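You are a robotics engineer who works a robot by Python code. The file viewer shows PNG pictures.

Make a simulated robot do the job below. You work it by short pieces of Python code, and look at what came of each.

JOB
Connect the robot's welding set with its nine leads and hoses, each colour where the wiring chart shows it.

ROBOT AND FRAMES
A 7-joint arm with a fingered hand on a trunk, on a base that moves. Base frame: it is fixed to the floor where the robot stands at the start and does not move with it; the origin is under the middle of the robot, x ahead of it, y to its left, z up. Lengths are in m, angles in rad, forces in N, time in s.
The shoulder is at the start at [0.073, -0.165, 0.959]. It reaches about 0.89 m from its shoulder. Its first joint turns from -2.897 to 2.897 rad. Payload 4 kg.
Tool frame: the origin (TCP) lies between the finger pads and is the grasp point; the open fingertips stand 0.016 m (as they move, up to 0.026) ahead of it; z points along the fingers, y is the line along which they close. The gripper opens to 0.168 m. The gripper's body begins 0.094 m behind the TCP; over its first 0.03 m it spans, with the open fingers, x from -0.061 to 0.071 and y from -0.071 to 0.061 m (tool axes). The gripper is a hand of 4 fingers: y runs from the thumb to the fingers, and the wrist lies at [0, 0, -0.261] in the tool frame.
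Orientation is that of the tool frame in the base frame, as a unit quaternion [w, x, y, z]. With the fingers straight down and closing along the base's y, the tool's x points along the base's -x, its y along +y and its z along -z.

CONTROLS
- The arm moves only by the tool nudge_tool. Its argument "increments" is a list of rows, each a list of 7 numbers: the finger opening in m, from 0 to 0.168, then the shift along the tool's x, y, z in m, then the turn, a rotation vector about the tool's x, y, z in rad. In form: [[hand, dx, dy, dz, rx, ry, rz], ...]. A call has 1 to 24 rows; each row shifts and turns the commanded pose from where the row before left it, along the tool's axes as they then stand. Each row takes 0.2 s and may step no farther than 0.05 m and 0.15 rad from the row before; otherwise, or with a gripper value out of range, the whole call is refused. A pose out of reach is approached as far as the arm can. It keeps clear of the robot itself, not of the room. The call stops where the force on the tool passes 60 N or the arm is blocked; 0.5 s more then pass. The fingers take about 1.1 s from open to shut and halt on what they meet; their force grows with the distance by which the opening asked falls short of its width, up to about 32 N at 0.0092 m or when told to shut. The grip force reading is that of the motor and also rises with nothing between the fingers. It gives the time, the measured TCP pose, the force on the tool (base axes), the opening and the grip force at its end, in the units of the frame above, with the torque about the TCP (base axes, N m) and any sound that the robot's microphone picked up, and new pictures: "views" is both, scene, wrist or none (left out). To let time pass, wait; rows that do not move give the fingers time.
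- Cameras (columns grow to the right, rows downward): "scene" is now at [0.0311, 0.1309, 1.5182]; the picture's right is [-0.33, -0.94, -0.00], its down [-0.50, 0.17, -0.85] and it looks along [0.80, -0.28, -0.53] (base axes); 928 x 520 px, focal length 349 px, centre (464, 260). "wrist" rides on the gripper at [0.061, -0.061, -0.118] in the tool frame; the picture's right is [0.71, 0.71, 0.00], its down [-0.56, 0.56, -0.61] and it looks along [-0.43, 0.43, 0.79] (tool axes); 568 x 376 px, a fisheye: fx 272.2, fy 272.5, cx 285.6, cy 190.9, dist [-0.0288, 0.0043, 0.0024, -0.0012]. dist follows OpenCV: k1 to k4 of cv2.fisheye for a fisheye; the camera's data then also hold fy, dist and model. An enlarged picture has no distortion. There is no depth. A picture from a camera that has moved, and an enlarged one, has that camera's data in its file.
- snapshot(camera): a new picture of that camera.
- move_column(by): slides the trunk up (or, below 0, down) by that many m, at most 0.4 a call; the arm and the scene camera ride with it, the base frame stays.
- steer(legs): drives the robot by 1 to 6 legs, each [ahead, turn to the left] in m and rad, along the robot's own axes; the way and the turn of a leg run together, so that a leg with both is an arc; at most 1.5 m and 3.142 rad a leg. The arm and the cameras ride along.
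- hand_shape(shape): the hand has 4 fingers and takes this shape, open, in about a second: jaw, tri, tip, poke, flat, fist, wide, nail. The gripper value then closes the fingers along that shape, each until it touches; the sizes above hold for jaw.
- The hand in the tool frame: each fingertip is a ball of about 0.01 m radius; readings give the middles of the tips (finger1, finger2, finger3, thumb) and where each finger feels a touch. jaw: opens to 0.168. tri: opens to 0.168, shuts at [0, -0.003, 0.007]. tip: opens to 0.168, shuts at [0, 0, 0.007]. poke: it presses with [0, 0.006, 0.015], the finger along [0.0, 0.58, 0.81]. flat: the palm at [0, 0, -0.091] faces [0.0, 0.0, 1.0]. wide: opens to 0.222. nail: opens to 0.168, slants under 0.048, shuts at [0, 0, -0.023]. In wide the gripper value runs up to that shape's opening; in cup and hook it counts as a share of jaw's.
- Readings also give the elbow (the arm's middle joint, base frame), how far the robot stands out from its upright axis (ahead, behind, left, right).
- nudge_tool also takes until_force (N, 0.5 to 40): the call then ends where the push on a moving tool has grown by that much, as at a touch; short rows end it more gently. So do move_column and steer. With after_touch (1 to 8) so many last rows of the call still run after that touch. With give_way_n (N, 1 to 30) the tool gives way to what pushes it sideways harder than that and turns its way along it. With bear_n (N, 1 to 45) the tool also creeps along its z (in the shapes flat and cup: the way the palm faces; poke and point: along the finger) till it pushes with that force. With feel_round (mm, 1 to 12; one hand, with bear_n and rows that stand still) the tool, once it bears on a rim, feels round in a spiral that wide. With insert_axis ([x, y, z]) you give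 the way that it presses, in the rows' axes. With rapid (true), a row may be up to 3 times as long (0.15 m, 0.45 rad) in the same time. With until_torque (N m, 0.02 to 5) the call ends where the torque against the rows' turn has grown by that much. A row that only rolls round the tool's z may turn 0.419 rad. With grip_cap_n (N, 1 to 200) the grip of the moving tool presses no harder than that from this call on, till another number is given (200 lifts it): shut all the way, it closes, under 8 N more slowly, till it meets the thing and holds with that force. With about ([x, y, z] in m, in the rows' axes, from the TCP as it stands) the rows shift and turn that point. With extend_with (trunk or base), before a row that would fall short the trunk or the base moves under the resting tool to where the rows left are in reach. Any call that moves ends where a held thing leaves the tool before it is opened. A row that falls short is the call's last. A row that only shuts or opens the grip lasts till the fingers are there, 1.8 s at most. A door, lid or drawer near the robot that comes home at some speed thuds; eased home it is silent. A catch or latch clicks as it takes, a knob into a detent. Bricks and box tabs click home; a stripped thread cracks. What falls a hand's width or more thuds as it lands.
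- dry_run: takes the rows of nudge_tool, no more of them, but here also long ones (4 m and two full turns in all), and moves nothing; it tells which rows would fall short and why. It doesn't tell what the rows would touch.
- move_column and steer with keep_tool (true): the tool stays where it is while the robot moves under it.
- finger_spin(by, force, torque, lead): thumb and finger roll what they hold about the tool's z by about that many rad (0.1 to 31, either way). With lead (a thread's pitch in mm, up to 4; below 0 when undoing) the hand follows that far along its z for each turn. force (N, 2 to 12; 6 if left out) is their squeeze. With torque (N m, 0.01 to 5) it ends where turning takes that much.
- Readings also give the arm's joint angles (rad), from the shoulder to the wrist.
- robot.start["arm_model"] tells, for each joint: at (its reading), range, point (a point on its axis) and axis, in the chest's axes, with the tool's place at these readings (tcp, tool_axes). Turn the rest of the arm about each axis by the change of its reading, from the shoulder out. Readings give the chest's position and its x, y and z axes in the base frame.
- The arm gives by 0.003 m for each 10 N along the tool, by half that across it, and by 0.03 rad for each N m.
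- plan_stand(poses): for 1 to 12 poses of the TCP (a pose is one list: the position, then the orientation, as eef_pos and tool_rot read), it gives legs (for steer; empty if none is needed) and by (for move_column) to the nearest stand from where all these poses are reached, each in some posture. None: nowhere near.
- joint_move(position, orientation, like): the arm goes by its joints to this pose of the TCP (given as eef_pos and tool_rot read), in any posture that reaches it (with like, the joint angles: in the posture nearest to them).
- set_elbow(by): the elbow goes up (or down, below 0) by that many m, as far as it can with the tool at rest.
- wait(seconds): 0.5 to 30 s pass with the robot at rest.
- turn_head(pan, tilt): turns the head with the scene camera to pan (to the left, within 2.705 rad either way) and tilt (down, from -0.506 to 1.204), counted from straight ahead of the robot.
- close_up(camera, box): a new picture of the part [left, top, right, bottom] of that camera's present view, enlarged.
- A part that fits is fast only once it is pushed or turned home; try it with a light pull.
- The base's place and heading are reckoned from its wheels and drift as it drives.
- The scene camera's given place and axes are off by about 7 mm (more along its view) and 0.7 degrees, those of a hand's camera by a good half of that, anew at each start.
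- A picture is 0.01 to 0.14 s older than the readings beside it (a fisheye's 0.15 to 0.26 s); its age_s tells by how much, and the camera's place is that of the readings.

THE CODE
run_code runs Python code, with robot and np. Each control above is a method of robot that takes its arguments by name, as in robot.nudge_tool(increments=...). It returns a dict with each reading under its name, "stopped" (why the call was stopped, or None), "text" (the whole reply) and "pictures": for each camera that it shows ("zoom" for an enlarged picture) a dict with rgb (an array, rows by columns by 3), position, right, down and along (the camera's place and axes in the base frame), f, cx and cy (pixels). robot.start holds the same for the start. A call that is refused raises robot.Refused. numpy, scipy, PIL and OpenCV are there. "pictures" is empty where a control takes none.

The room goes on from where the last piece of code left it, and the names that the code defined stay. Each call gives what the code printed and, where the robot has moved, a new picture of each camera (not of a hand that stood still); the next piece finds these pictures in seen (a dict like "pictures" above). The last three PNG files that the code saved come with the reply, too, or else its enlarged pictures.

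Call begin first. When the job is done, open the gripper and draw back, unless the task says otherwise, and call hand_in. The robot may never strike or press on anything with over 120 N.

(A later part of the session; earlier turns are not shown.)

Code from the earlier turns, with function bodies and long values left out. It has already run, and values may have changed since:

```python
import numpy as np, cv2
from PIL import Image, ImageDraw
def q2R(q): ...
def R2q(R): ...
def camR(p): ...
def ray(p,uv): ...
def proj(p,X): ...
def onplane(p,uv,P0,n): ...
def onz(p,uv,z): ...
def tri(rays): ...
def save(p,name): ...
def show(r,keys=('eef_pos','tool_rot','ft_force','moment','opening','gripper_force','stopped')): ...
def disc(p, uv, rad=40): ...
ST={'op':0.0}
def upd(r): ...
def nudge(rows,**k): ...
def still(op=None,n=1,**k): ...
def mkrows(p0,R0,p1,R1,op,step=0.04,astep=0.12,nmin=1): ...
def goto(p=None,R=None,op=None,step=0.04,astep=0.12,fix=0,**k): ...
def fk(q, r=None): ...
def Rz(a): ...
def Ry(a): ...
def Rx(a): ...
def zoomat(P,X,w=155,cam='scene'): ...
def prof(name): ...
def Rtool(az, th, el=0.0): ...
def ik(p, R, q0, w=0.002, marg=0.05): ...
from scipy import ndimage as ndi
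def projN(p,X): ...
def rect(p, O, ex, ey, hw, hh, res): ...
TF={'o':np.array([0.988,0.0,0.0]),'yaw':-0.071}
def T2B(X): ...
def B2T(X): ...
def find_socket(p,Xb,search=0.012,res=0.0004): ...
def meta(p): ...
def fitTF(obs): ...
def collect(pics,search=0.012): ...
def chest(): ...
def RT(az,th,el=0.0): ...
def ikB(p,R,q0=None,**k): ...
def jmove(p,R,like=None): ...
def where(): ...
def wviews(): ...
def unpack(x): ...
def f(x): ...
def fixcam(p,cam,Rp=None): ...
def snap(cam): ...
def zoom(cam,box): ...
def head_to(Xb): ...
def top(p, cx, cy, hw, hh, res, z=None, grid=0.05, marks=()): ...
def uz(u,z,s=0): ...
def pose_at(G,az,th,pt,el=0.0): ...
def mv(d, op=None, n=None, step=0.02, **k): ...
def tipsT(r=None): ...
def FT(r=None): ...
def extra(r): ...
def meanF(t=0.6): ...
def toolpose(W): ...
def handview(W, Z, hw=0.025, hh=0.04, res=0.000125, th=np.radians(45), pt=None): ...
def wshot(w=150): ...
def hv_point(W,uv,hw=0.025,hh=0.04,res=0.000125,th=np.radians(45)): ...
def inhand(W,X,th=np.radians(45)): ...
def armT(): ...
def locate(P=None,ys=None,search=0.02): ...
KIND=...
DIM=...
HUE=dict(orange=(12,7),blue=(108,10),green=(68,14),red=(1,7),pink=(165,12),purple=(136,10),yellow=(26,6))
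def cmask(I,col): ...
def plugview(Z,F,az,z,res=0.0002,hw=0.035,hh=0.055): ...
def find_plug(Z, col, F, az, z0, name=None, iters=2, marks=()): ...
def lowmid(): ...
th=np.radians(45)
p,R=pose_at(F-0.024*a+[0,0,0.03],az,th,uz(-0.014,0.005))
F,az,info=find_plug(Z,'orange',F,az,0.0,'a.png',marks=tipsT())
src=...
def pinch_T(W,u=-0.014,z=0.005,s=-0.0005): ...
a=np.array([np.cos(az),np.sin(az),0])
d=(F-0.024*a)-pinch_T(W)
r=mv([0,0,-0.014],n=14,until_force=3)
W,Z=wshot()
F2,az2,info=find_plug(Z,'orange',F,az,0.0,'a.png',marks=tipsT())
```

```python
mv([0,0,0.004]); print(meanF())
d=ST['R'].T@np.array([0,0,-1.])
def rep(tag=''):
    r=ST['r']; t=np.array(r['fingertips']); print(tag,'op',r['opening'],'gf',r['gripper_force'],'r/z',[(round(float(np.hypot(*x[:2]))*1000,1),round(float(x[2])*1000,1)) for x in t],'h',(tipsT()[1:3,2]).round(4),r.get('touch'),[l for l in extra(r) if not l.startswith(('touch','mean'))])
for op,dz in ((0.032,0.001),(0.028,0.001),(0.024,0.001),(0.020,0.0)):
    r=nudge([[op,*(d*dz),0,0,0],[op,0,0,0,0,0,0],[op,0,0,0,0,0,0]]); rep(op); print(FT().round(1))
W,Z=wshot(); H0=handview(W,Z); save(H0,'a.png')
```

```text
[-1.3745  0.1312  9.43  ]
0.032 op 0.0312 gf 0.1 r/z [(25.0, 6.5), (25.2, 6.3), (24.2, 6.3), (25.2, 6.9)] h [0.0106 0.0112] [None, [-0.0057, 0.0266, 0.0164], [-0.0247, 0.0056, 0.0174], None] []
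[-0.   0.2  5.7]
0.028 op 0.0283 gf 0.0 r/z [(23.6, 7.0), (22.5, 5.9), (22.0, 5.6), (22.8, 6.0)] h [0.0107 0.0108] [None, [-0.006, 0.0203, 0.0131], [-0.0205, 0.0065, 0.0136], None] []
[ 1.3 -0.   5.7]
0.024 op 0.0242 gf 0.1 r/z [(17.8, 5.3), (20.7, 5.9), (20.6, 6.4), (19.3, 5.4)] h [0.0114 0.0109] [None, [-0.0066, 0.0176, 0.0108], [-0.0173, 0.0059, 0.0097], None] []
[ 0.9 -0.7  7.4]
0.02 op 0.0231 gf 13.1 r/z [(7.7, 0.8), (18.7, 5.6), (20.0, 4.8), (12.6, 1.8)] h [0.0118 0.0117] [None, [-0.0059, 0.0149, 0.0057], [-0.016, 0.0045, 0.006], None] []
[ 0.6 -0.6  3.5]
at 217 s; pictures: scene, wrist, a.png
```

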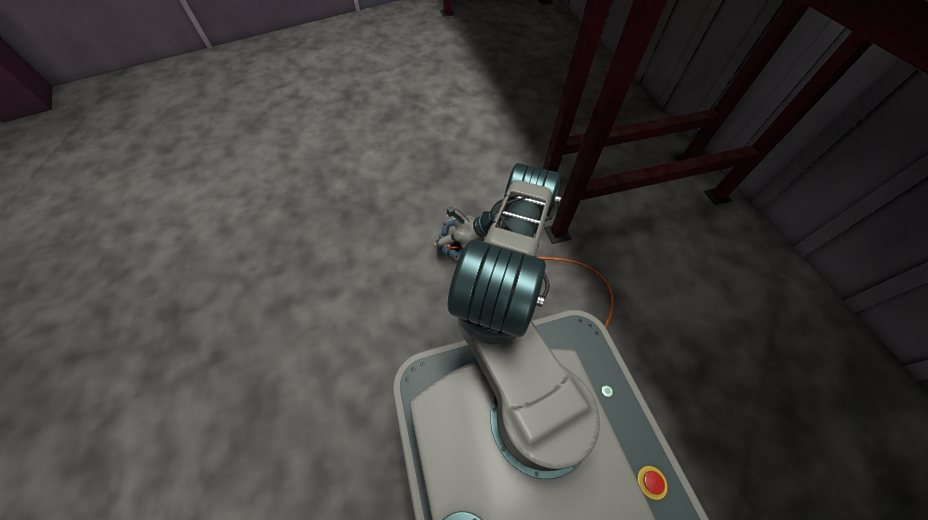

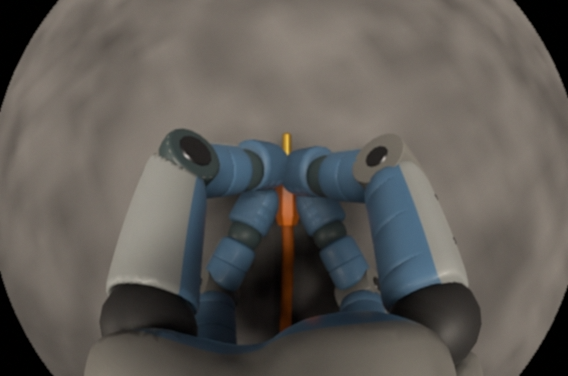

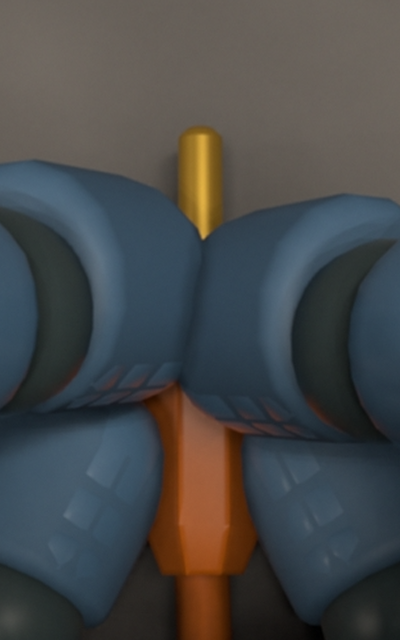

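```python
Hs=[H0]
r=mv([0,0,0.05],step=0.01); rep('lift'); W,Z=wshot(); Hs.append(handview(W,Z))
p0=ST['p'].copy()
for da in (-30,-60,-90):
    r=goto(p0+[0,0,0.02],RT(az+np.radians(da),th)); rep(da); W,Z=wshot(); Hs.append(handview(W,Z))
save(np.hstack(Hs)[:,:,:][::2,::2],'a.png'); print(armT())
```

```text
lift op 0.0189 gf 0.0 r/z [(19.6, 7.5), (21.1, 7.7), (22.3, 7.5), (18.6, 7.0)] h [0.0565 0.0562] [None, [-0.0053, 0.0178, 0.0084], [-0.017, 0.0062, 0.0086], None] []
-30 op 0.0199 gf 0.1 r/z [(19.6, 7.5), (20.3, 6.9), (19.6, 6.9), (18.6, 7.0)] h [0.0786 0.0787] [None, [-0.0063, 0.0174, 0.009], [-0.0157, 0.0044, 0.0076], None] []
-60 op 0.0192 gf 0.0 r/z [(19.6, 7.5), (17.7, 6.4), (18.3, 6.1), (18.6, 7.0)] h [0.0791 0.0788] None []
-90 op 0.0193 gf 0.0 r/z [(19.6, 7.5), (19.8, 7.1), (18.7, 5.6), (18.6, 7.0)] h [0.0778 0.0794] None []
[[-0.884 -0.173  0.435]
 [-0.875  0.09   0.547]
 [-0.872  0.164  0.346]
 [-0.845  0.176  0.277]]
at 224 s; pictures: scene, wrist, a.png
```

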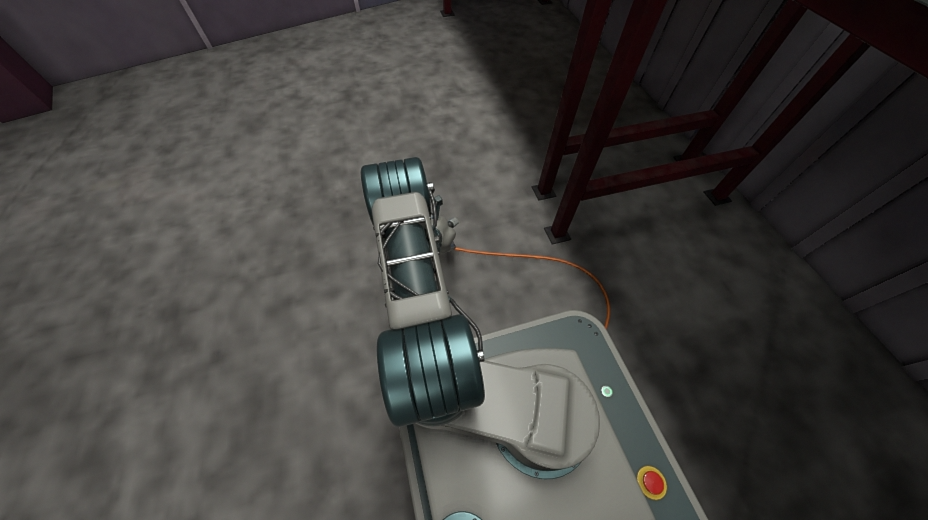

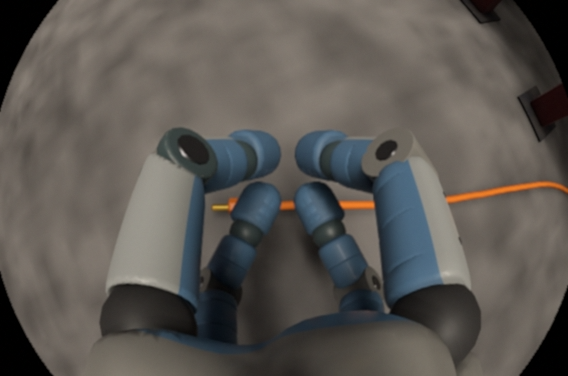

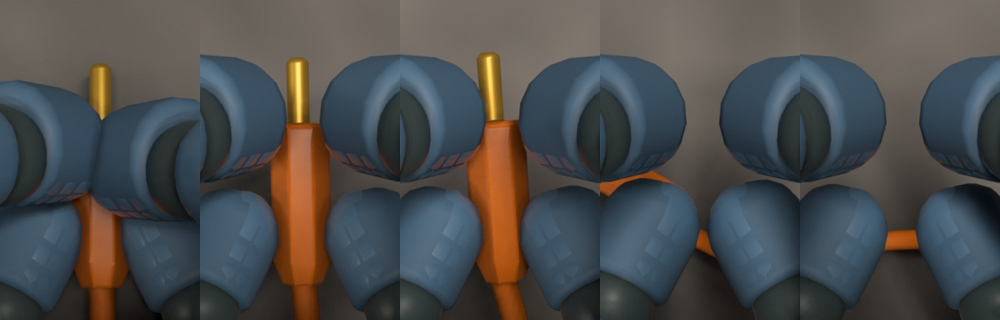

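```python
src = r'''
def avec(az): return np.array([np.cos(az),np.sin(az),0])
def rep(tag=''):
    r=ST['r']; t=np.array(r['fingertips']); print(tag,'op',r['opening'],'gf',r['gripper_force'],'r/z',[(round(float(np.hypot(*x[:2]))*1000,1),round(float(x[2])*1000,1)) for x in t],[None if x is None else [round(y*1000) for y in x] for x in (r.get('touch') or [])],[l for l in extra(r) if not l.startswith(('touch','mean'))])
def approach(col,F,az,z0,th,st=0.025,name='a.png'):
    D=DIM[KIND[col]]; u=-(D['w']/2+0.0065); op=D['w']*1.42+0.022
    F=np.array([F[0],F[1],z0+D['w']/2])
    p,R=pose_at(F-st*avec(az)+[0,0,0.06],az,th,uz(u,0.005)); goto(p,R,op=op); still(n=2)
    W,Z=wshot(); F,az,info=find_plug(Z,col,F,az,z0); print('far',F,round(np.degrees(az),1),info)
    p,R=pose_at(F-st*avec(az)+[0,0,0.027],az,th,uz(u,0.005)); goto(p,R,op=op); still(n=2)
    W,Z=wshot(); F,az,info=find_plug(Z,col,F,az,z0,name); d=(F-st*avec(az))-pinch_T(W,u); print('near',F,round(np.degrees(az),1),info,'d',d)
    return F,az,d
def down(d,z0,op):
    d=np.array([d[0],d[1],0]); mv(d,n=1); 
    mv([0,0,z0+0.017-lowmid()[2]],op=op,step=0.008); still(op,1)
    r=mv([0,0,-0.012],n=12,until_force=2.5)
    if 'stopped in row' not in r['text']: print('no touch',lowmid())
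def shut(cap,dz=0.004,w=0.0147):
    d=ST['R'].T@np.array([0,0,-1.]); op0=ST['op']; oc=2*((w/2+0.0072)*1.414-0.0088)
    tot=(op0-oc)/2*0.707*abs(np.sin(np.arccos(-ST['R'][2,2])))+0.0015
    n=4; rows=[[op0+(oc-op0)*(i+1)/n,*(d*tot/n),0,0,0] for i in range(n)]
    nudge(rows,grip_cap_n=cap); r=still(0.0,1); return r
'''
open('h13.py','w').write(src); exec(src)
r=goto(p0+[0,0,0.05],RT(az,th),op=0.045)
F,az,d=approach('orange',F,az,0.0,th)
```

```text
far [-0.807   0.3591  0.0073] 155.2 {'w': np.float64(0.016), 'len': np.float64(0.0415), 'good': 12}
goto residual 0.0042 0.004 []
near [-0.8047  0.3581  0.0073] 155.3 {'w': np.float64(0.0157), 'len': np.float64(0.0406), 'good': 12} d [ 0.0016 -0.0015 -0.0277]
at 232 s; pictures: scene, wrist, a.png
```

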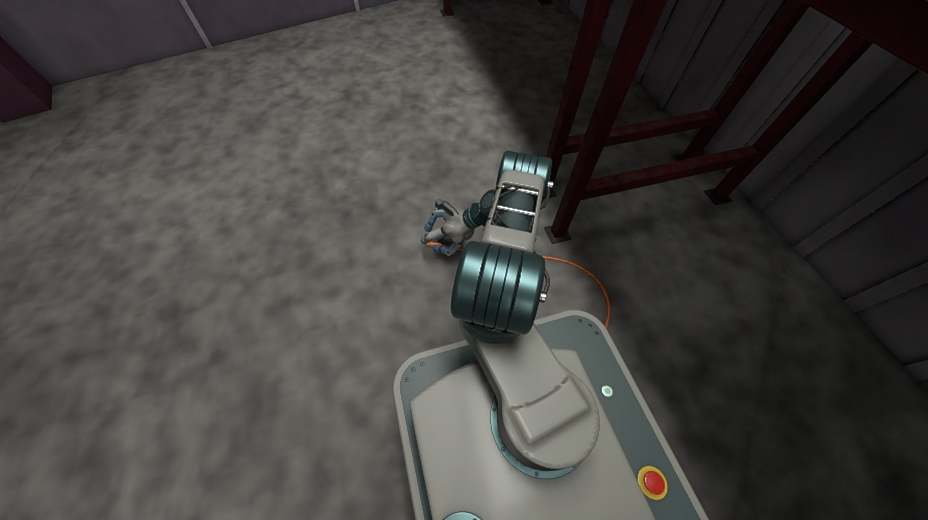

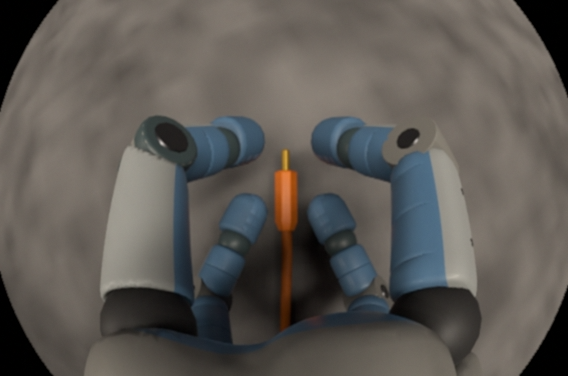

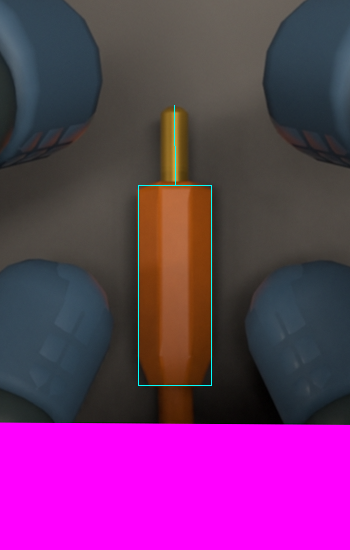

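```python
down(d,0.0,0.035); print(lowmid())
r=shut(12); rep('shut'); print(lowmid(),FT())
W,Z=wshot(); Hs=[handview(W,Z)]
r=mv([0,0,0.03],step=0.01); rep('lift'); W,Z=wshot(); Hs.append(handview(W,Z))
p0=ST['p'].copy()
for da in (-30,-60,-90,0):
    r=goto(p0+[0,0,0.02],RT(az+np.radians(da),th)); rep(da); W,Z=wshot(); Hs.append(handview(W,Z))
    if not r.get('touch'): break
save(np.hstack(Hs)[::2,::2],'a.png')
```

```text
[-0.7791  0.3451  0.012 ]
shut op 0.0307 gf 12.2 r/z [(10.0, -0.4), (20.4, 4.0), (18.8, 3.8), (13.9, 1.4)] [None, [-5, 16, 5], [-15, 4, 4], None] []
[-0.782   0.3478  0.0099] [-0.3677  0.5611  3.5   ]
lift op 0.0303 gf 12.3 r/z [(10.0, -0.4), (20.4, 4.0), (18.8, 3.8), (13.9, 1.4)] [None, [-6, 17, 5], [-15, 5, 5], None] []
-30 op 0.0303 gf 11.8 r/z [(10.0, -0.4), (20.4, 4.0), (18.8, 3.8), (13.9, 1.4)] [None, [-6, 17, 6], [-15, 4, 5], None] []
-60 op 0.0266 gf 11.3 r/z [(9.1, -0.7), (18.0, 4.2), (17.3, 3.8), (13.2, 2.1)] [None, [-6, 15, 6], [-13, 5, 5], None] []
-90 op 0.0224 gf 11.7 r/z [(7.8, 0.3), (16.1, 3.5), (17.3, 3.8), (12.5, 1.7)] [None, [-6, 14, 11], [-16, 5, 10], None] []
0 op 0.0223 gf 12.3 r/z [(7.8, 0.3), (16.4, 5.0), (14.0, 3.7), (12.5, 1.7)] [None, [-5, 16, 14], [-15, 5, 15], None] []
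at 258 s; pictures: scene, wrist, a.png
```

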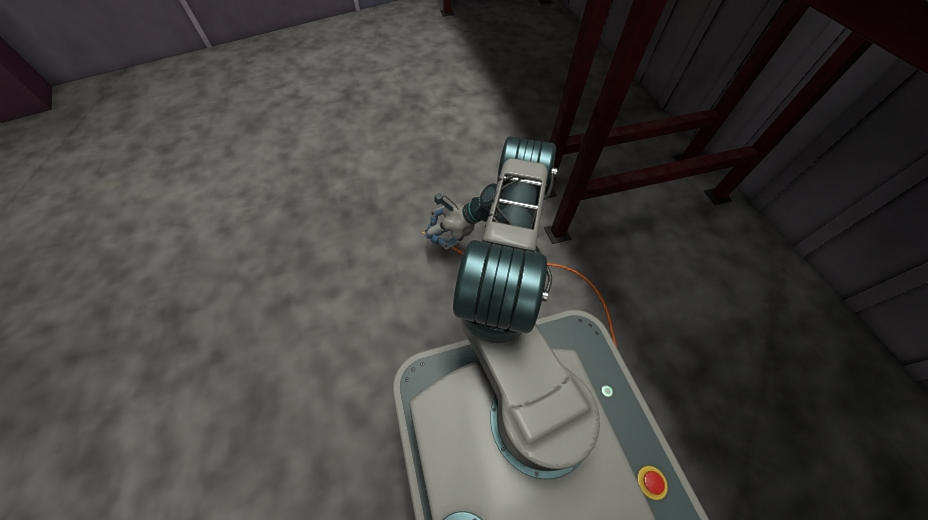

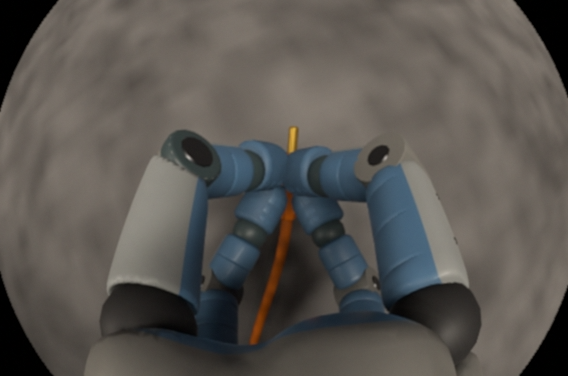

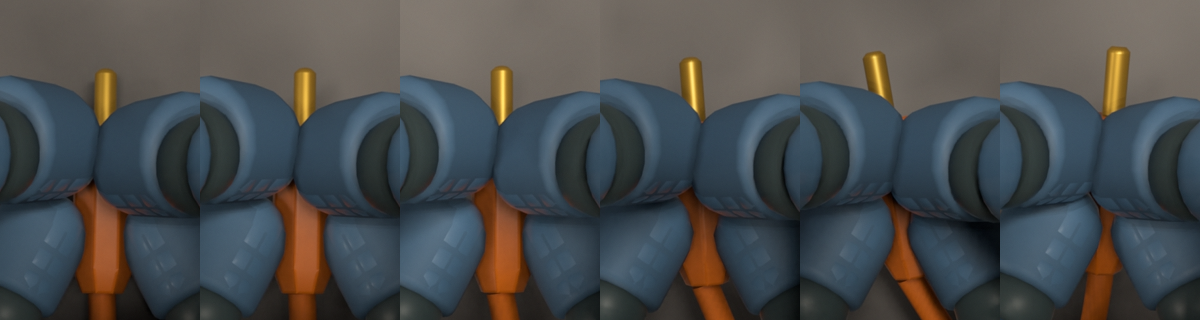

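```python
r=mv([0,0,-0.03],step=0.01); r=mv([0,0,-0.025],n=20,until_force=2.0); rep('down'); print(lowmid())
r=still(0.045,2); r=mv([0,0,0.05])
W,Z=wshot(); F,az,info=find_plug(Z,'orange',F,az,0.0); print(F,np.degrees(az),info)
def v_pose(F,az,h,st=0.0175): return pose_at(np.array([F[0],F[1],h])-st*avec(az),az,0.0,np.array([0,0,0.006]))
p,R=v_pose(F,az,0.04); r=goto(p,R,op=0.042); still(n=2); where(); print(armT())
W=snap('wrist'); Z=zoomat(W,T2B(F),150,'wrist'); F,az,info=find_plug(Z,'orange',F,az,0.0,'a.png',marks=tipsT()); print(F,np.degrees(az),info,pinch_T(W,0,0.006))
```

```text
down op 0.0222 gf 12.9 r/z [(7.8, 0.3), (16.4, 5.0), (12.4, 2.6), (12.5, 1.7)] [None, [-5, 16, 13], [-12, 5, 13], None] ["stopped in row 9: the force on the tool changed by as much as was asked; the commanded pose now lies on the row's line, as far along as the tool got"]
[-0.7853  0.3489  0.0199]
[-0.809   0.3662  0.0073] 142.75893275814872 {'w': np.float64(0.0157), 'len': np.float64(0.0411), 'good': 12}
tcp T [-0.7953  0.3571  0.0452] zaxis [ 0.    -0.003 -1.   ] q [-0.389, 0.419, 1.405, 1.134, 0.0, 0.606, 1.414] F [-0.   0.1  0.1] op 0.0419 0.0 chestT [-0.737 -0.312  0.513]
[[-0.803 -0.099  0.433]
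 [-0.798  0.165  0.521]
 [-0.795  0.315  0.367]
 [-0.795  0.357  0.305]]
[-0.8069  0.3655  0.0073] 143.38510657653842 {'w': np.float64(0.0157), 'len': np.float64(0.0426), 'good': 12} [-0.7933  0.3573  0.0394]
at 270 s; pictures: scene, wrist, a.png
```

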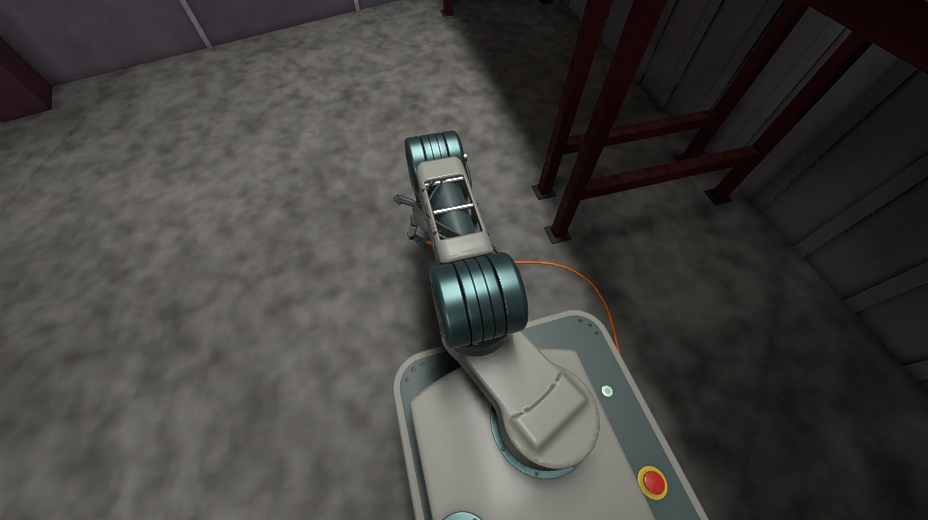

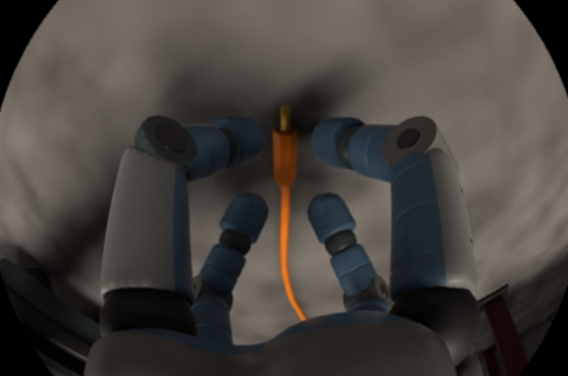

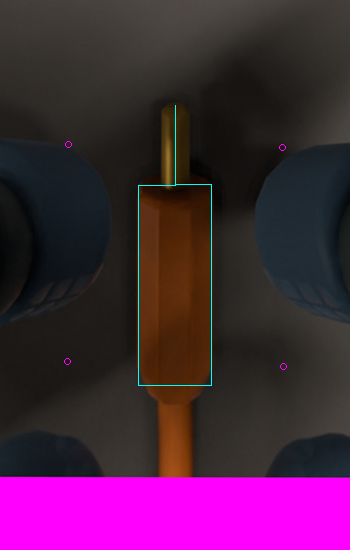

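```python
d=(F-0.0185*avec(az))-pinch_T(W,0,0.006); print(d)
down(d,0.0,0.035); print(tipsT()[:,2])
r=still(0.0,2,grip_cap_n=20); rep('shut'); print(tipsT()[:,2],FT())
def vview(W,Z):
    p,R=toolpose(W); M=Rtool(0,0).T; a,s,up=R@M[:,0],R@M[:,1],R@M[:,2]
    return rect(Z,p+R@np.array([0,0,0.011])+a*0.005,-s,-a,0.025,0.04,0.00025)
W,Z=wshot(); Hs=[vview(W,Z)]
r=mv([0,0,0.03],step=0.01); rep('lift'); W,Z=wshot(); Hs.append(vview(W,Z))
p0=ST['p'].copy()
for da in (-30,-60,-90,0):
    r=goto(p0+[0,0,0.02],RT(az+np.radians(da),0)); rep(da); W,Z=wshot(); Hs.append(vview(W,Z))
    if not r.get('touch'): break
save(np.hstack(Hs),'a.png')
```

```text
[ 0.0012 -0.0029 -0.0321]
[0.0125 0.0134 0.0118 0.0121]
shut op 0.0244 gf 14.7 r/z [(22.6, 7.2), (23.1, 7.3), (20.1, 6.8), (22.2, 7.3)] [[16, -6, 8], [0, 23, 16], [-14, 4, 8], [6, -16, 7]] []
[0.0109 0.011  0.0115 0.0108] [ 2.4302 -0.1185  5.2   ]
lift op 0.0244 gf 19.7 r/z [(20.8, 5.9), (20.5, 5.8), (17.1, 5.8), (18.8, 5.6)] [[15, -4, 7], [-3, 16, 7], [-13, 4, 6], [5, -15, 6]] []
-30 op 0.0244 gf 20.1 r/z [(20.8, 5.9), (20.5, 5.8), (17.1, 5.8), (18.8, 5.6)] [[15, -4, 8], [-5, 16, 7], [-13, 4, 6], [5, -14, 7]] []
-60 op 0.0244 gf 20.0 r/z [(20.8, 5.9), (20.5, 5.8), (17.1, 5.8), (18.8, 5.6)] [[15, -4, 8], [-5, 16, 7], [-14, 4, 6], [5, -14, 6]] []
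-90 op 0.0245 gf 20.1 r/z [(19.6, 5.6), (20.5, 5.8), (17.1, 5.8), (18.8, 5.6)] [[15, -4, 8], [-4, 16, 8], [-14, 4, 6], [4, -16, 5]] []
0 op 0.024 gf 20.1 r/z [(19.6, 5.6), (20.5, 5.8), (17.1, 5.8), (19.4, 5.6)] [[15, -5, 8], [-5, 16, 8], [-14, 4, 6], [5, -15, 5]] []
at 287 s; pictures: scene, wrist, a.png
```

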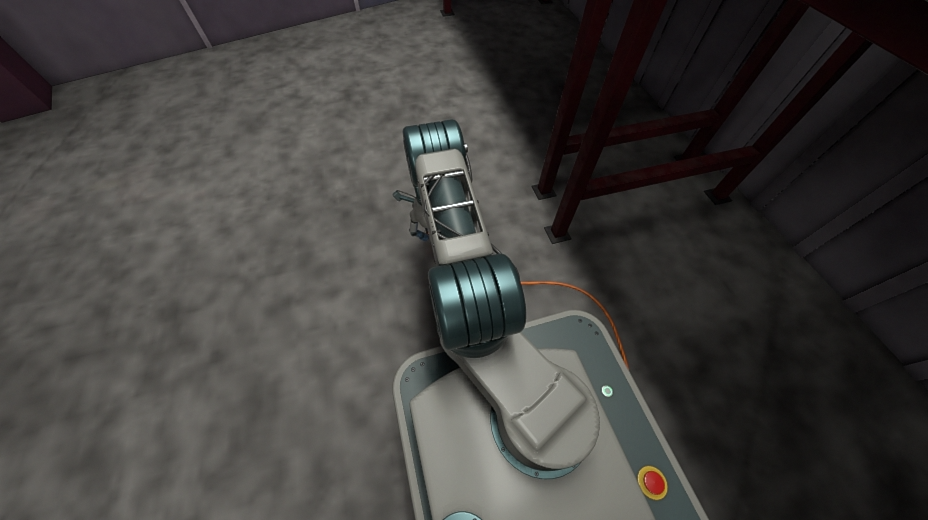

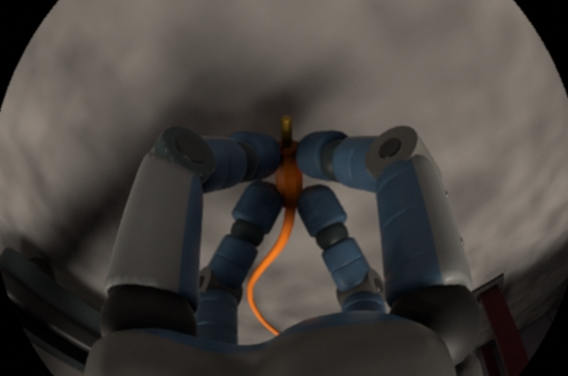

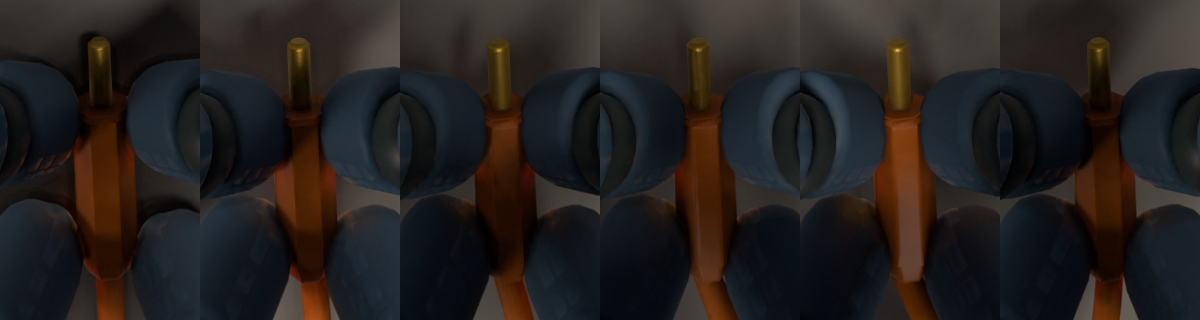

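```python
src = r'''
def tview(W,Z,res=0.0002):
    p,R=toolpose(W); M=Rtool(0,np.radians(40)).T; a,s,up=R@M[:,0],R@M[:,1],R@M[:,2]
    return rect(Z,p+R@np.array([0,0,0.008])+a*0.005,-s,-a,0.025,0.045,res)
def touches():
    out=[]
    for x in (ST['r'].get('touch') or []):
        out.append(None if x is None else (round((x[0]-x[1])/2**.5*1000,1),round((-x[0]-x[1])/2**.5*1000,1),round(x[2]*1000,1)))
    return out
def rep(tag=''):
    r=ST['r']; t=np.array(r['fingertips']); print(tag,'op',r['opening'],'gf',r['gripper_force'],'r/z',[(round(float(np.hypot(*x[:2]))*1000,1),round(float(x[2])*1000,1)) for x in t],'usz',touches(),[l for l in extra(r) if not l.startswith(('touch','mean'))])
'''
open('h14.py','w').write(src); exec(src)
azn=np.radians(140)
G=np.array([-0.83,0.40,0.06])
p,R=pose_at(G,azn,np.radians(20),uz(-0.0135,0.006)); r=goto(p,R,step=0.02); rep('20'); where()
p,R=pose_at(G,azn,np.radians(45),uz(-0.0135,0.006)); r=goto(p,R,step=0.02); rep('45')
W,Z=wshot(); Hs=[tview(W,Z)]
r=still(0.0,3,grip_cap_n=4); rep('cap4')
for h in (0.035,0.022,0.014):
    r=mv([0,0,h-lowmid()[2]],step=0.004); rep(h); print(meanF()); W,Z=wshot(); Hs.append(tview(W,Z))
save(np.hstack(Hs),'a.png')
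P=head_to(ST['p']); save(zoomat(P,ST['p'],120),'b.png')
```

```text
20 op 0.0238 gf 20.2 r/z [(19.6, 5.6), (20.5, 5.8), (17.1, 5.8), (19.4, 5.6)] usz [(13.2, -7.8, 8.0), (-14.2, -8.6, 8.2), (-11.7, 6.8, 5.2), (14.1, 6.8, 6.2)] []
tcp T [-0.8369  0.4055  0.0693] zaxis [-0.264  0.213 -0.941] q [-0.374, 0.508, 1.363, 1.204, -0.314, 0.367, 1.506] F [-0.6 -0.4 -0.4] op 0.0238 20.2 chestT [-0.737 -0.312  0.513]
45 op 0.023 gf 20.3 r/z [(16.2, 4.2), (18.3, 3.8), (16.2, 4.7), (16.5, 4.5)] usz [(12.0, -5.9, 8.7), (-12.9, -6.6, 7.6), (-11.0, 5.8, 7.6), (12.0, 5.2, 7.9)] []
cap4 op 0.0218 gf 4.6 r/z [(15.6, 4.9), (19.3, 5.8), (17.2, 5.1), (18.2, 5.8)] usz [None, (-14.1, -7.1, 9.4), (-12.4, 6.0, 8.5), None] []
0.035 op 0.0036 gf 0.1 r/z [(12.5, 6.7), (13.0, 6.8), (10.9, 6.8), (11.5, 6.6)] usz [] ['stopped in row 1: the held thing left the tool; the commanded pose is now the measured one']
[ 0.1529 -0.2741 -0.11  ]
0.022 op 0.0002 gf 3.7 r/z [(10.2, 8.0), (11.8, 7.7), (9.6, 8.2), (10.3, 9.3)] usz [None, None, (-6.9, 3.7, 12.4), None] []
[ 0.6855 -3.9672 10.26  ]
0.014 op 0.0002 gf 3.9 r/z [(10.2, 8.0), (11.8, 7.7), (9.6, 8.2), (10.3, 9.3)] usz [] []
[ 1.5504 -3.6144  8.57  ]
at 300 s; pictures: scene, wrist, a.png, b.png
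```

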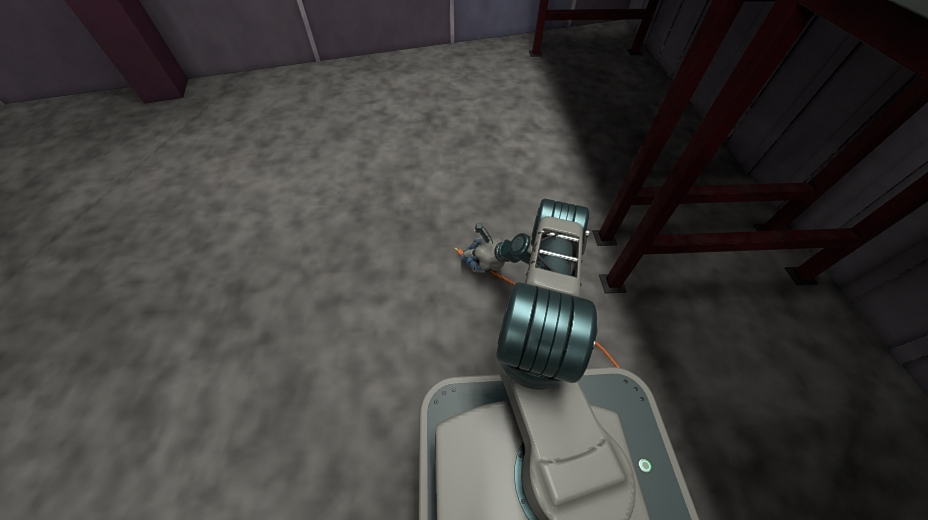

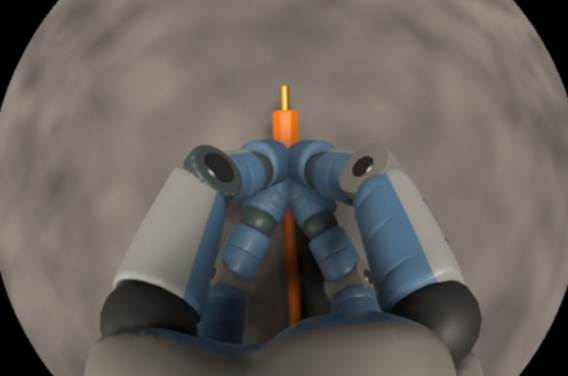

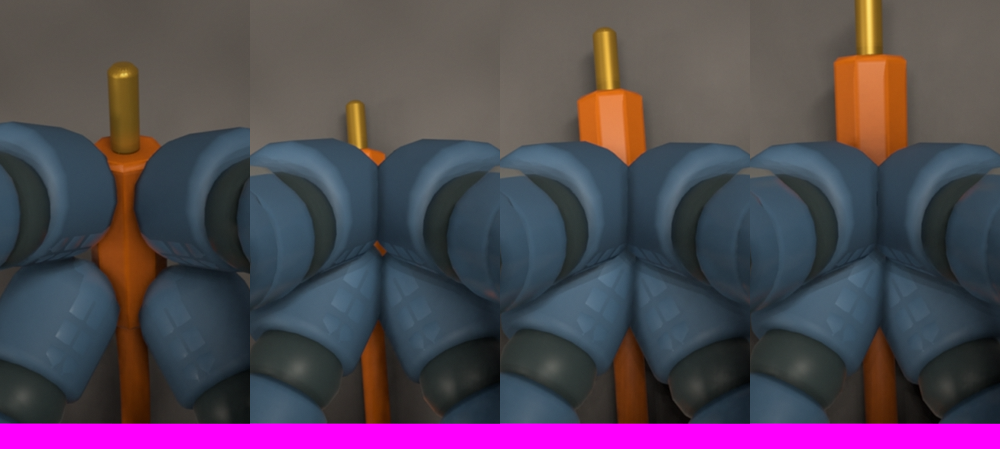

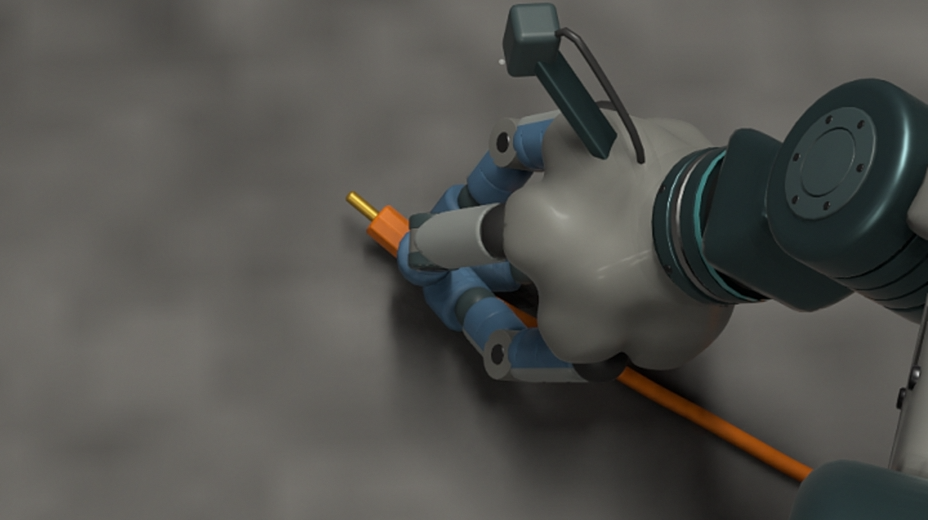

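```python
r=mv([0,0,0.04]); r=goto(op=0.045,p=ST['p']+[0,0,0.01],R=RT(azn,np.radians(30)),grip_cap_n=200); still(n=2)
W,Z=wshot(); F,az,info=find_plug(Z,'orange',[-0.86,0.425],azn,0.0,'b.png',iters=3); print(F,np.degrees(az),info)
def vgrab(col,F,az,z0,st=0.0185):
    D=DIM[KIND[col]]; op=D['w']*1.42+0.022
    p,R=v_pose(F,az,z0+0.04,st); r=goto(p,R,op=op); still(n=2)
    W=snap('wrist'); Z=zoomat(W,T2B(F),150,'wrist'); F,az,info=find_plug(Z,col,F,az,z0); d=(F-st*avec(az))-pinch_T(W,0,0.006); print(F,np.degrees(az),info,d)
    down(d,z0,op-0.008); print(tipsT()[:,2]-z0)
    r=still(0.0,2); still(0.0,3); rep('shut'); return F,az
F,az=vgrab('orange',F,az,0.0)
W,Z=wshot(); Hs=[vview(W,Z)]
r=mv([0.03,-0.03,0.12],step=0.01); rep('lift'); W,Z=wshot(); Hs.append(vview(W,Z))
for i in range(2):
    print(meanF(10)); rep('wait'); W,Z=wshot(); Hs.append(vview(W,Z))
save(np.hstack(Hs),'a.png')
```

```text
[-0.8714  0.4308  0.0073] 142.95128607849642 {'w': np.float64(0.0157), 'len': np.float64(0.0406), 'good': 12}
[-0.872   0.4316  0.0073] 143.08622209095148 {'w': np.float64(0.0158), 'len': np.float64(0.0428), 'good': 12} [-0.0015  0.0007 -0.0346]
no touch [-0.8435  0.4039  0.0273]
[0.0283 0.0277 0.0269 0.0271]
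shut op 0.0005 gf 32.6 r/z [(10.4, 7.1), (6.2, 6.4), (10.0, 8.4), (7.3, 6.7)] usz [] []
lift op 0.0005 gf 32.2 r/z [(10.4, 7.1), (6.2, 6.4), (10.0, 8.4), (7.3, 6.7)] usz [] []
[-0.0344  0.0362 -0.03  ]
wait op 0.0005 gf 32.2 r/z [(10.4, 7.1), (6.2, 6.4), (10.0, 8.4), (7.3, 6.7)] usz [] []
[ 0.0771  0.0292 -0.01  ]
wait op 0.0005 gf 32.1 r/z [(10.4, 7.1), (6.2, 6.4), (10.0, 8.4), (7.3, 6.7)] usz [] []
at 337 s; pictures: scene, wrist, b.png, a.png
```

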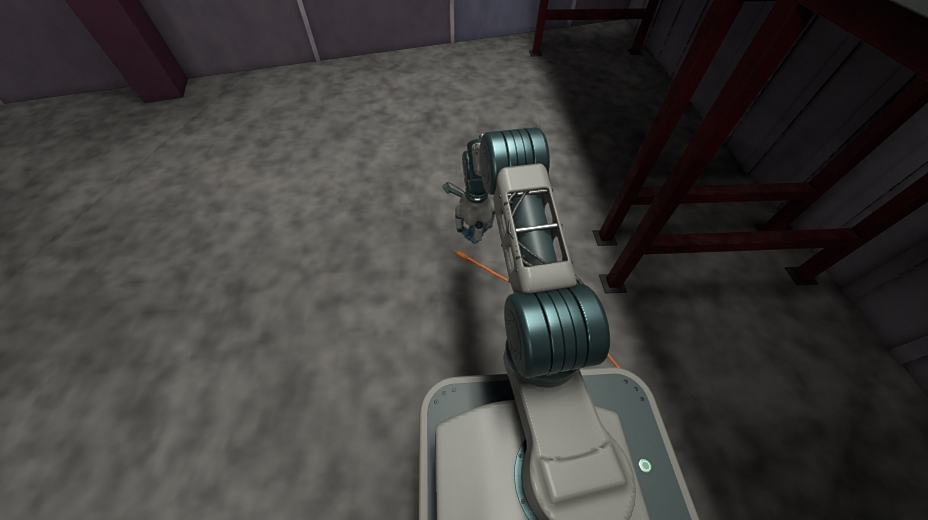

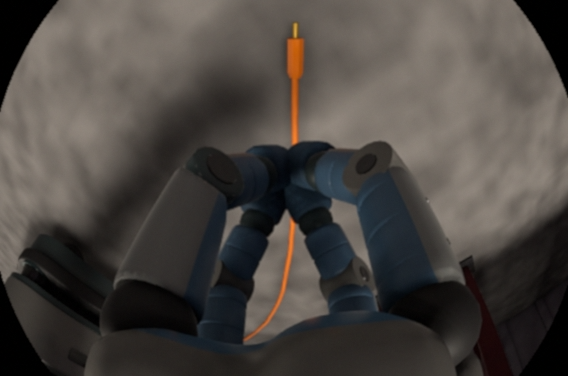

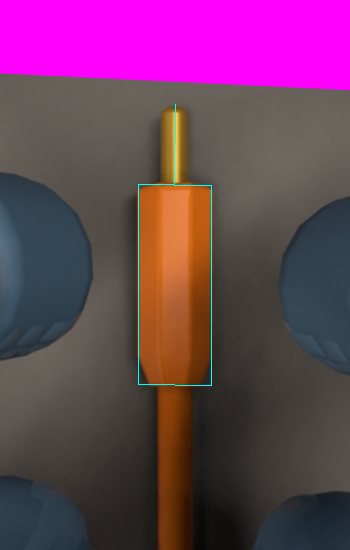

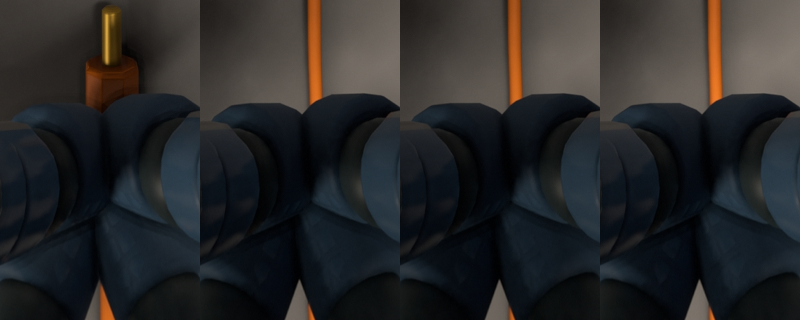

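```python
r=goto(T2B([-0.68,0.22,0.40]),RT(np.radians(110),np.radians(25)),op=0.16); where(); print(armT())
W=snap('wrist'); save(top(W,-0.65,0.15,0.4,0.35,0.001,z=0.005,grid=0.1),'b.png')
```

```text
tcp T [-0.68    0.2198  0.4014] zaxis [-0.149  0.396 -0.906] q [0.126, 0.38, -0.232, 2.48, -0.382, 0.559, 1.773] F [ 1.   0.9 -1.2] op 0.1589 0.1 chestT [-0.737 -0.312  0.521]
[[-0.719 -0.087  0.441]
 [-0.731 -0.11   0.785]
 [-0.643  0.055  0.68 ]
 [-0.641  0.116  0.637]]
at 340 s; pictures: scene, wrist, b.png
```

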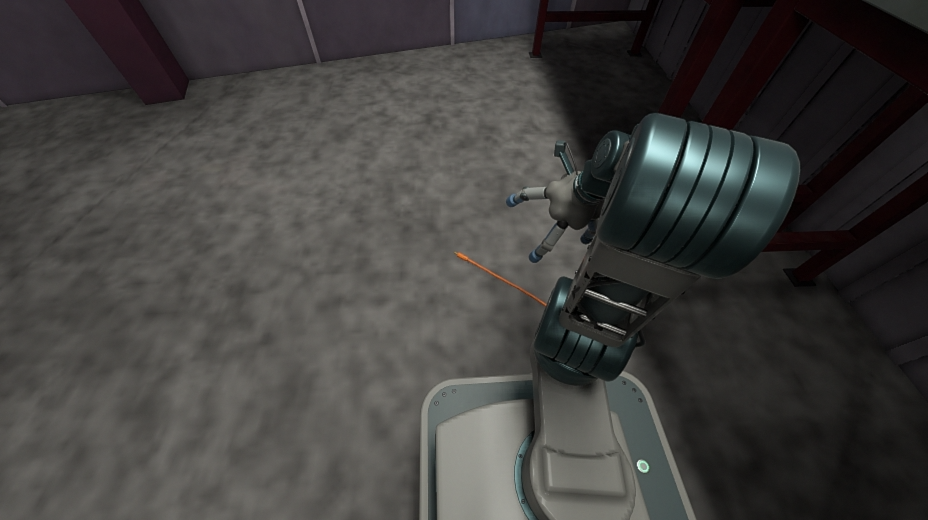

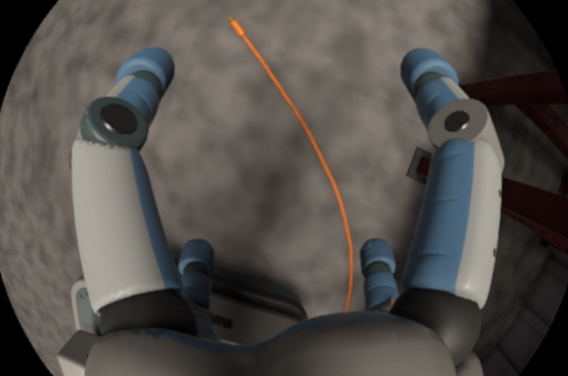

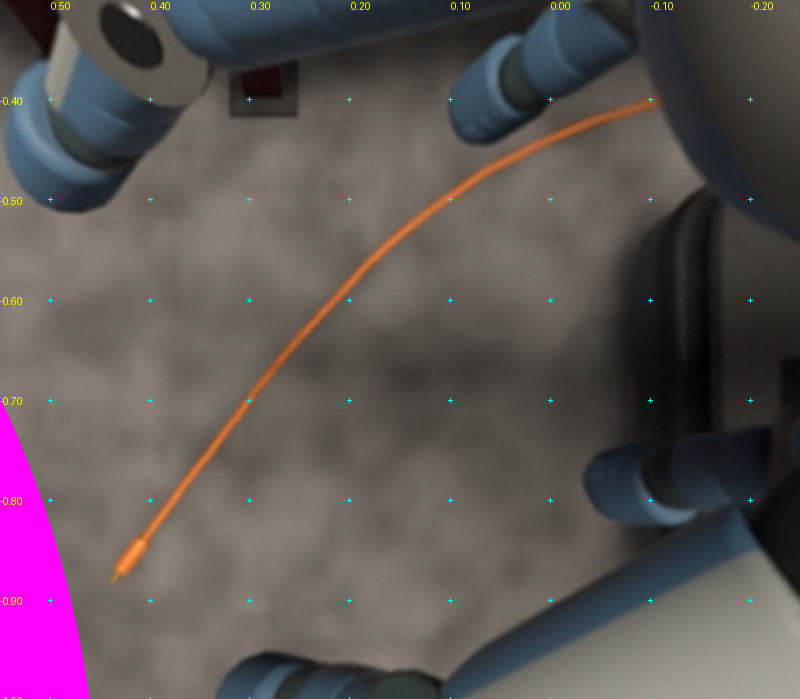

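```python
r=upd(robot.steer(legs=[[0.12,0]])); print(extra(r))
p,R=pose_at(F+[0.02,-0.02,0.10],az,np.radians(25),uz(0,0.006)); r=goto(p,R,op=0.045); still(n=2); print(armT())
W,Z=wshot(); F,az,info=find_plug(Z,'orange',F,az,0.0,'b.png',iters=3); print(F,np.degrees(az),info)
F,az=vgrab('orange',F,az,0.0)
W,Z=wshot(); Hs=[vview(W,Z)]
if ST['r'].get('touch'):
    r=mv([0.03,-0.03,0.12],step=0.01); rep('lift'); W,Z=wshot(); Hs.append(vview(W,Z))
    for i in range(2):
        print(meanF(10)); rep('wait'); W,Z=wshot(); Hs.append(vview(W,Z))
save(np.hstack(Hs),'a.png')
```

```text
[]
[[-0.755  0.034  0.442]
 [-0.741  0.278  0.624]
 [-0.738  0.334  0.417]
 [-0.764  0.343  0.348]]
[-0.8708  0.4339  0.0073] 143.13972418264214 {'w': np.float64(0.0157), 'len': np.float64(0.0408), 'good': 12}
[-0.8713  0.432   0.0073] 143.24739171622932 {'w': np.float64(0.0157), 'len': np.float64(0.0424), 'good': 12} [-0.0023 -0.0012 -0.0343]
[0.0109 0.0105 0.0109 0.0113]
shut op 0.026 gf 32.1 r/z [(18.0, 5.0), (18.4, 4.8), (15.8, 4.1), (14.6, 2.7)] usz [(12.8, -6.6, 5.9), (-12.5, -7.3, 6.4), (-12.2, 5.1, 7.2), (12.7, 5.1, 8.9)] []
lift op 0.0249 gf 31.5 r/z [(17.0, 3.4), (18.4, 4.8), (15.8, 4.1), (14.6, 2.7)] usz [(11.9, -6.2, 6.0), (-12.9, -6.9, 6.8), (-10.5, 5.2, 6.8), (11.1, 5.4, 8.4)] []
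[-0.2908  0.2479 -0.3   ]
wait op 0.024 gf 31.8 r/z [(15.9, 4.1), (14.8, 3.9), (15.8, 4.1), (15.7, 3.1)] usz [(11.5, -6.8, 9.5), (-11.8, -6.2, 10.8), (-12.1, 6.6, 10.1), (12.9, 5.5, 9.4)] []
[-0.2265  0.2151 -0.21  ]
wait op 0.024 gf 31.8 r/z [(15.9, 4.1), (15.1, 3.9), (15.8, 4.1), (15.7, 3.1)] usz [(12.0, -7.2, 11.0), (-12.4, -6.5, 11.1), (-12.9, 5.3, 10.7), (11.5, 7.1, 10.2)] []
at 375 s; pictures: scene, wrist, b.png, a.png
```

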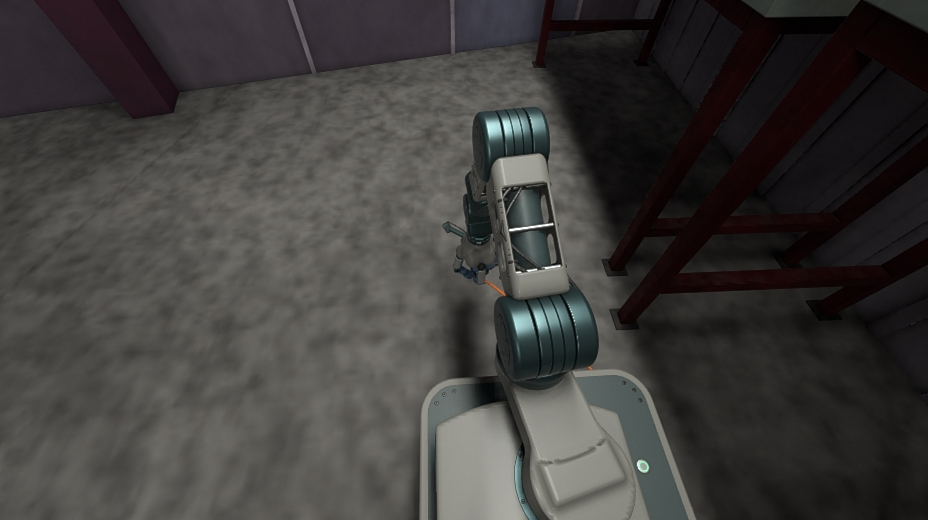

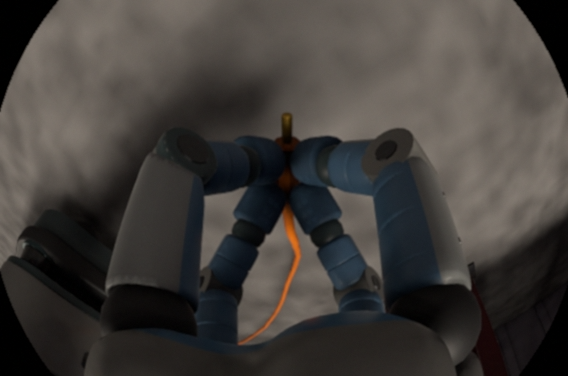

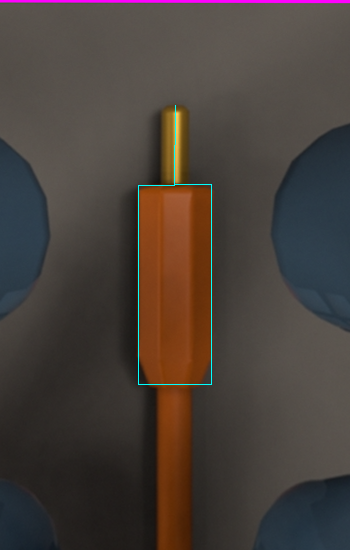

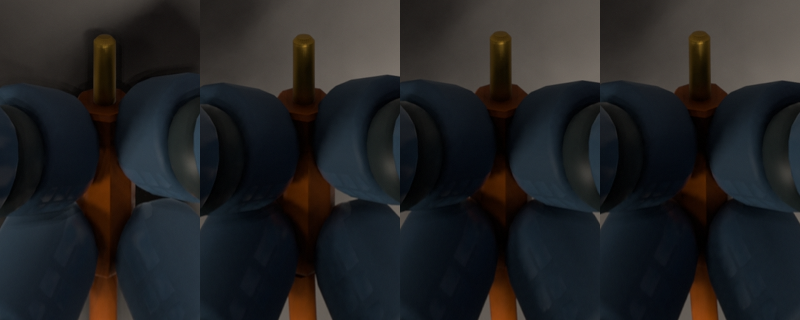

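```python
Hs=[vview(W,Z)]
r=goto(T2B([-0.66,0.36,0.36]),RT(np.radians(115),np.radians(25)),step=0.02,astep=0.06); rep('a'); W,Z=wshot(); Hs.append(vview(W,Z)); print(armT())
if ST['r'].get('touch'):
    r=goto(T2B([-0.62,0.42,0.55]),RT(np.radians(100),np.radians(55)),step=0.02,astep=0.06); rep('b'); W,Z=wshot(); Hs.append(vview(W,Z)); print(armT())
save(np.hstack(Hs),'a.png'); P=head_to(T2B([-0.55,0.2,0.2])); where()
```

```text
a op 0.0243 gf 32.0 r/z [(14.1, 3.5), (15.1, 3.9), (15.8, 4.1), (15.8, 3.5)] usz [(12.2, -6.9, 11.0), (-12.5, -6.9, 12.3), (-12.6, 5.9, 11.9), (13.0, 6.5, 10.7)] []
[[-0.719  0.034  0.442]
 [-0.702  0.062  0.785]
 [-0.616  0.203  0.648]
 [-0.616  0.257  0.596]]
b op 0.0243 gf 31.6 r/z [(14.1, 3.5), (15.1, 3.9), (15.8, 4.1), (15.8, 3.5)] usz [(12.9, -7.2, 9.9), (-13.2, -7.1, 12.6), (-12.9, 5.7, 11.8), (13.9, 6.0, 11.2)] []
[[-0.697  0.029  0.442]
 [-0.73  -0.002  0.783]
 [-0.581  0.14   0.725]
 [-0.584  0.211  0.702]]
tcp T [-0.6222  0.4218  0.552 ] zaxis [-0.143  0.804 -0.578] q [0.271, 0.55, -0.312, 2.327, -0.808, 0.335, 1.962] F [ 0.3 -0.4 -0.7] op 0.0243 31.9 chestT [-0.739 -0.191  0.522]
at 383 s; pictures: scene, wrist, a.png
```

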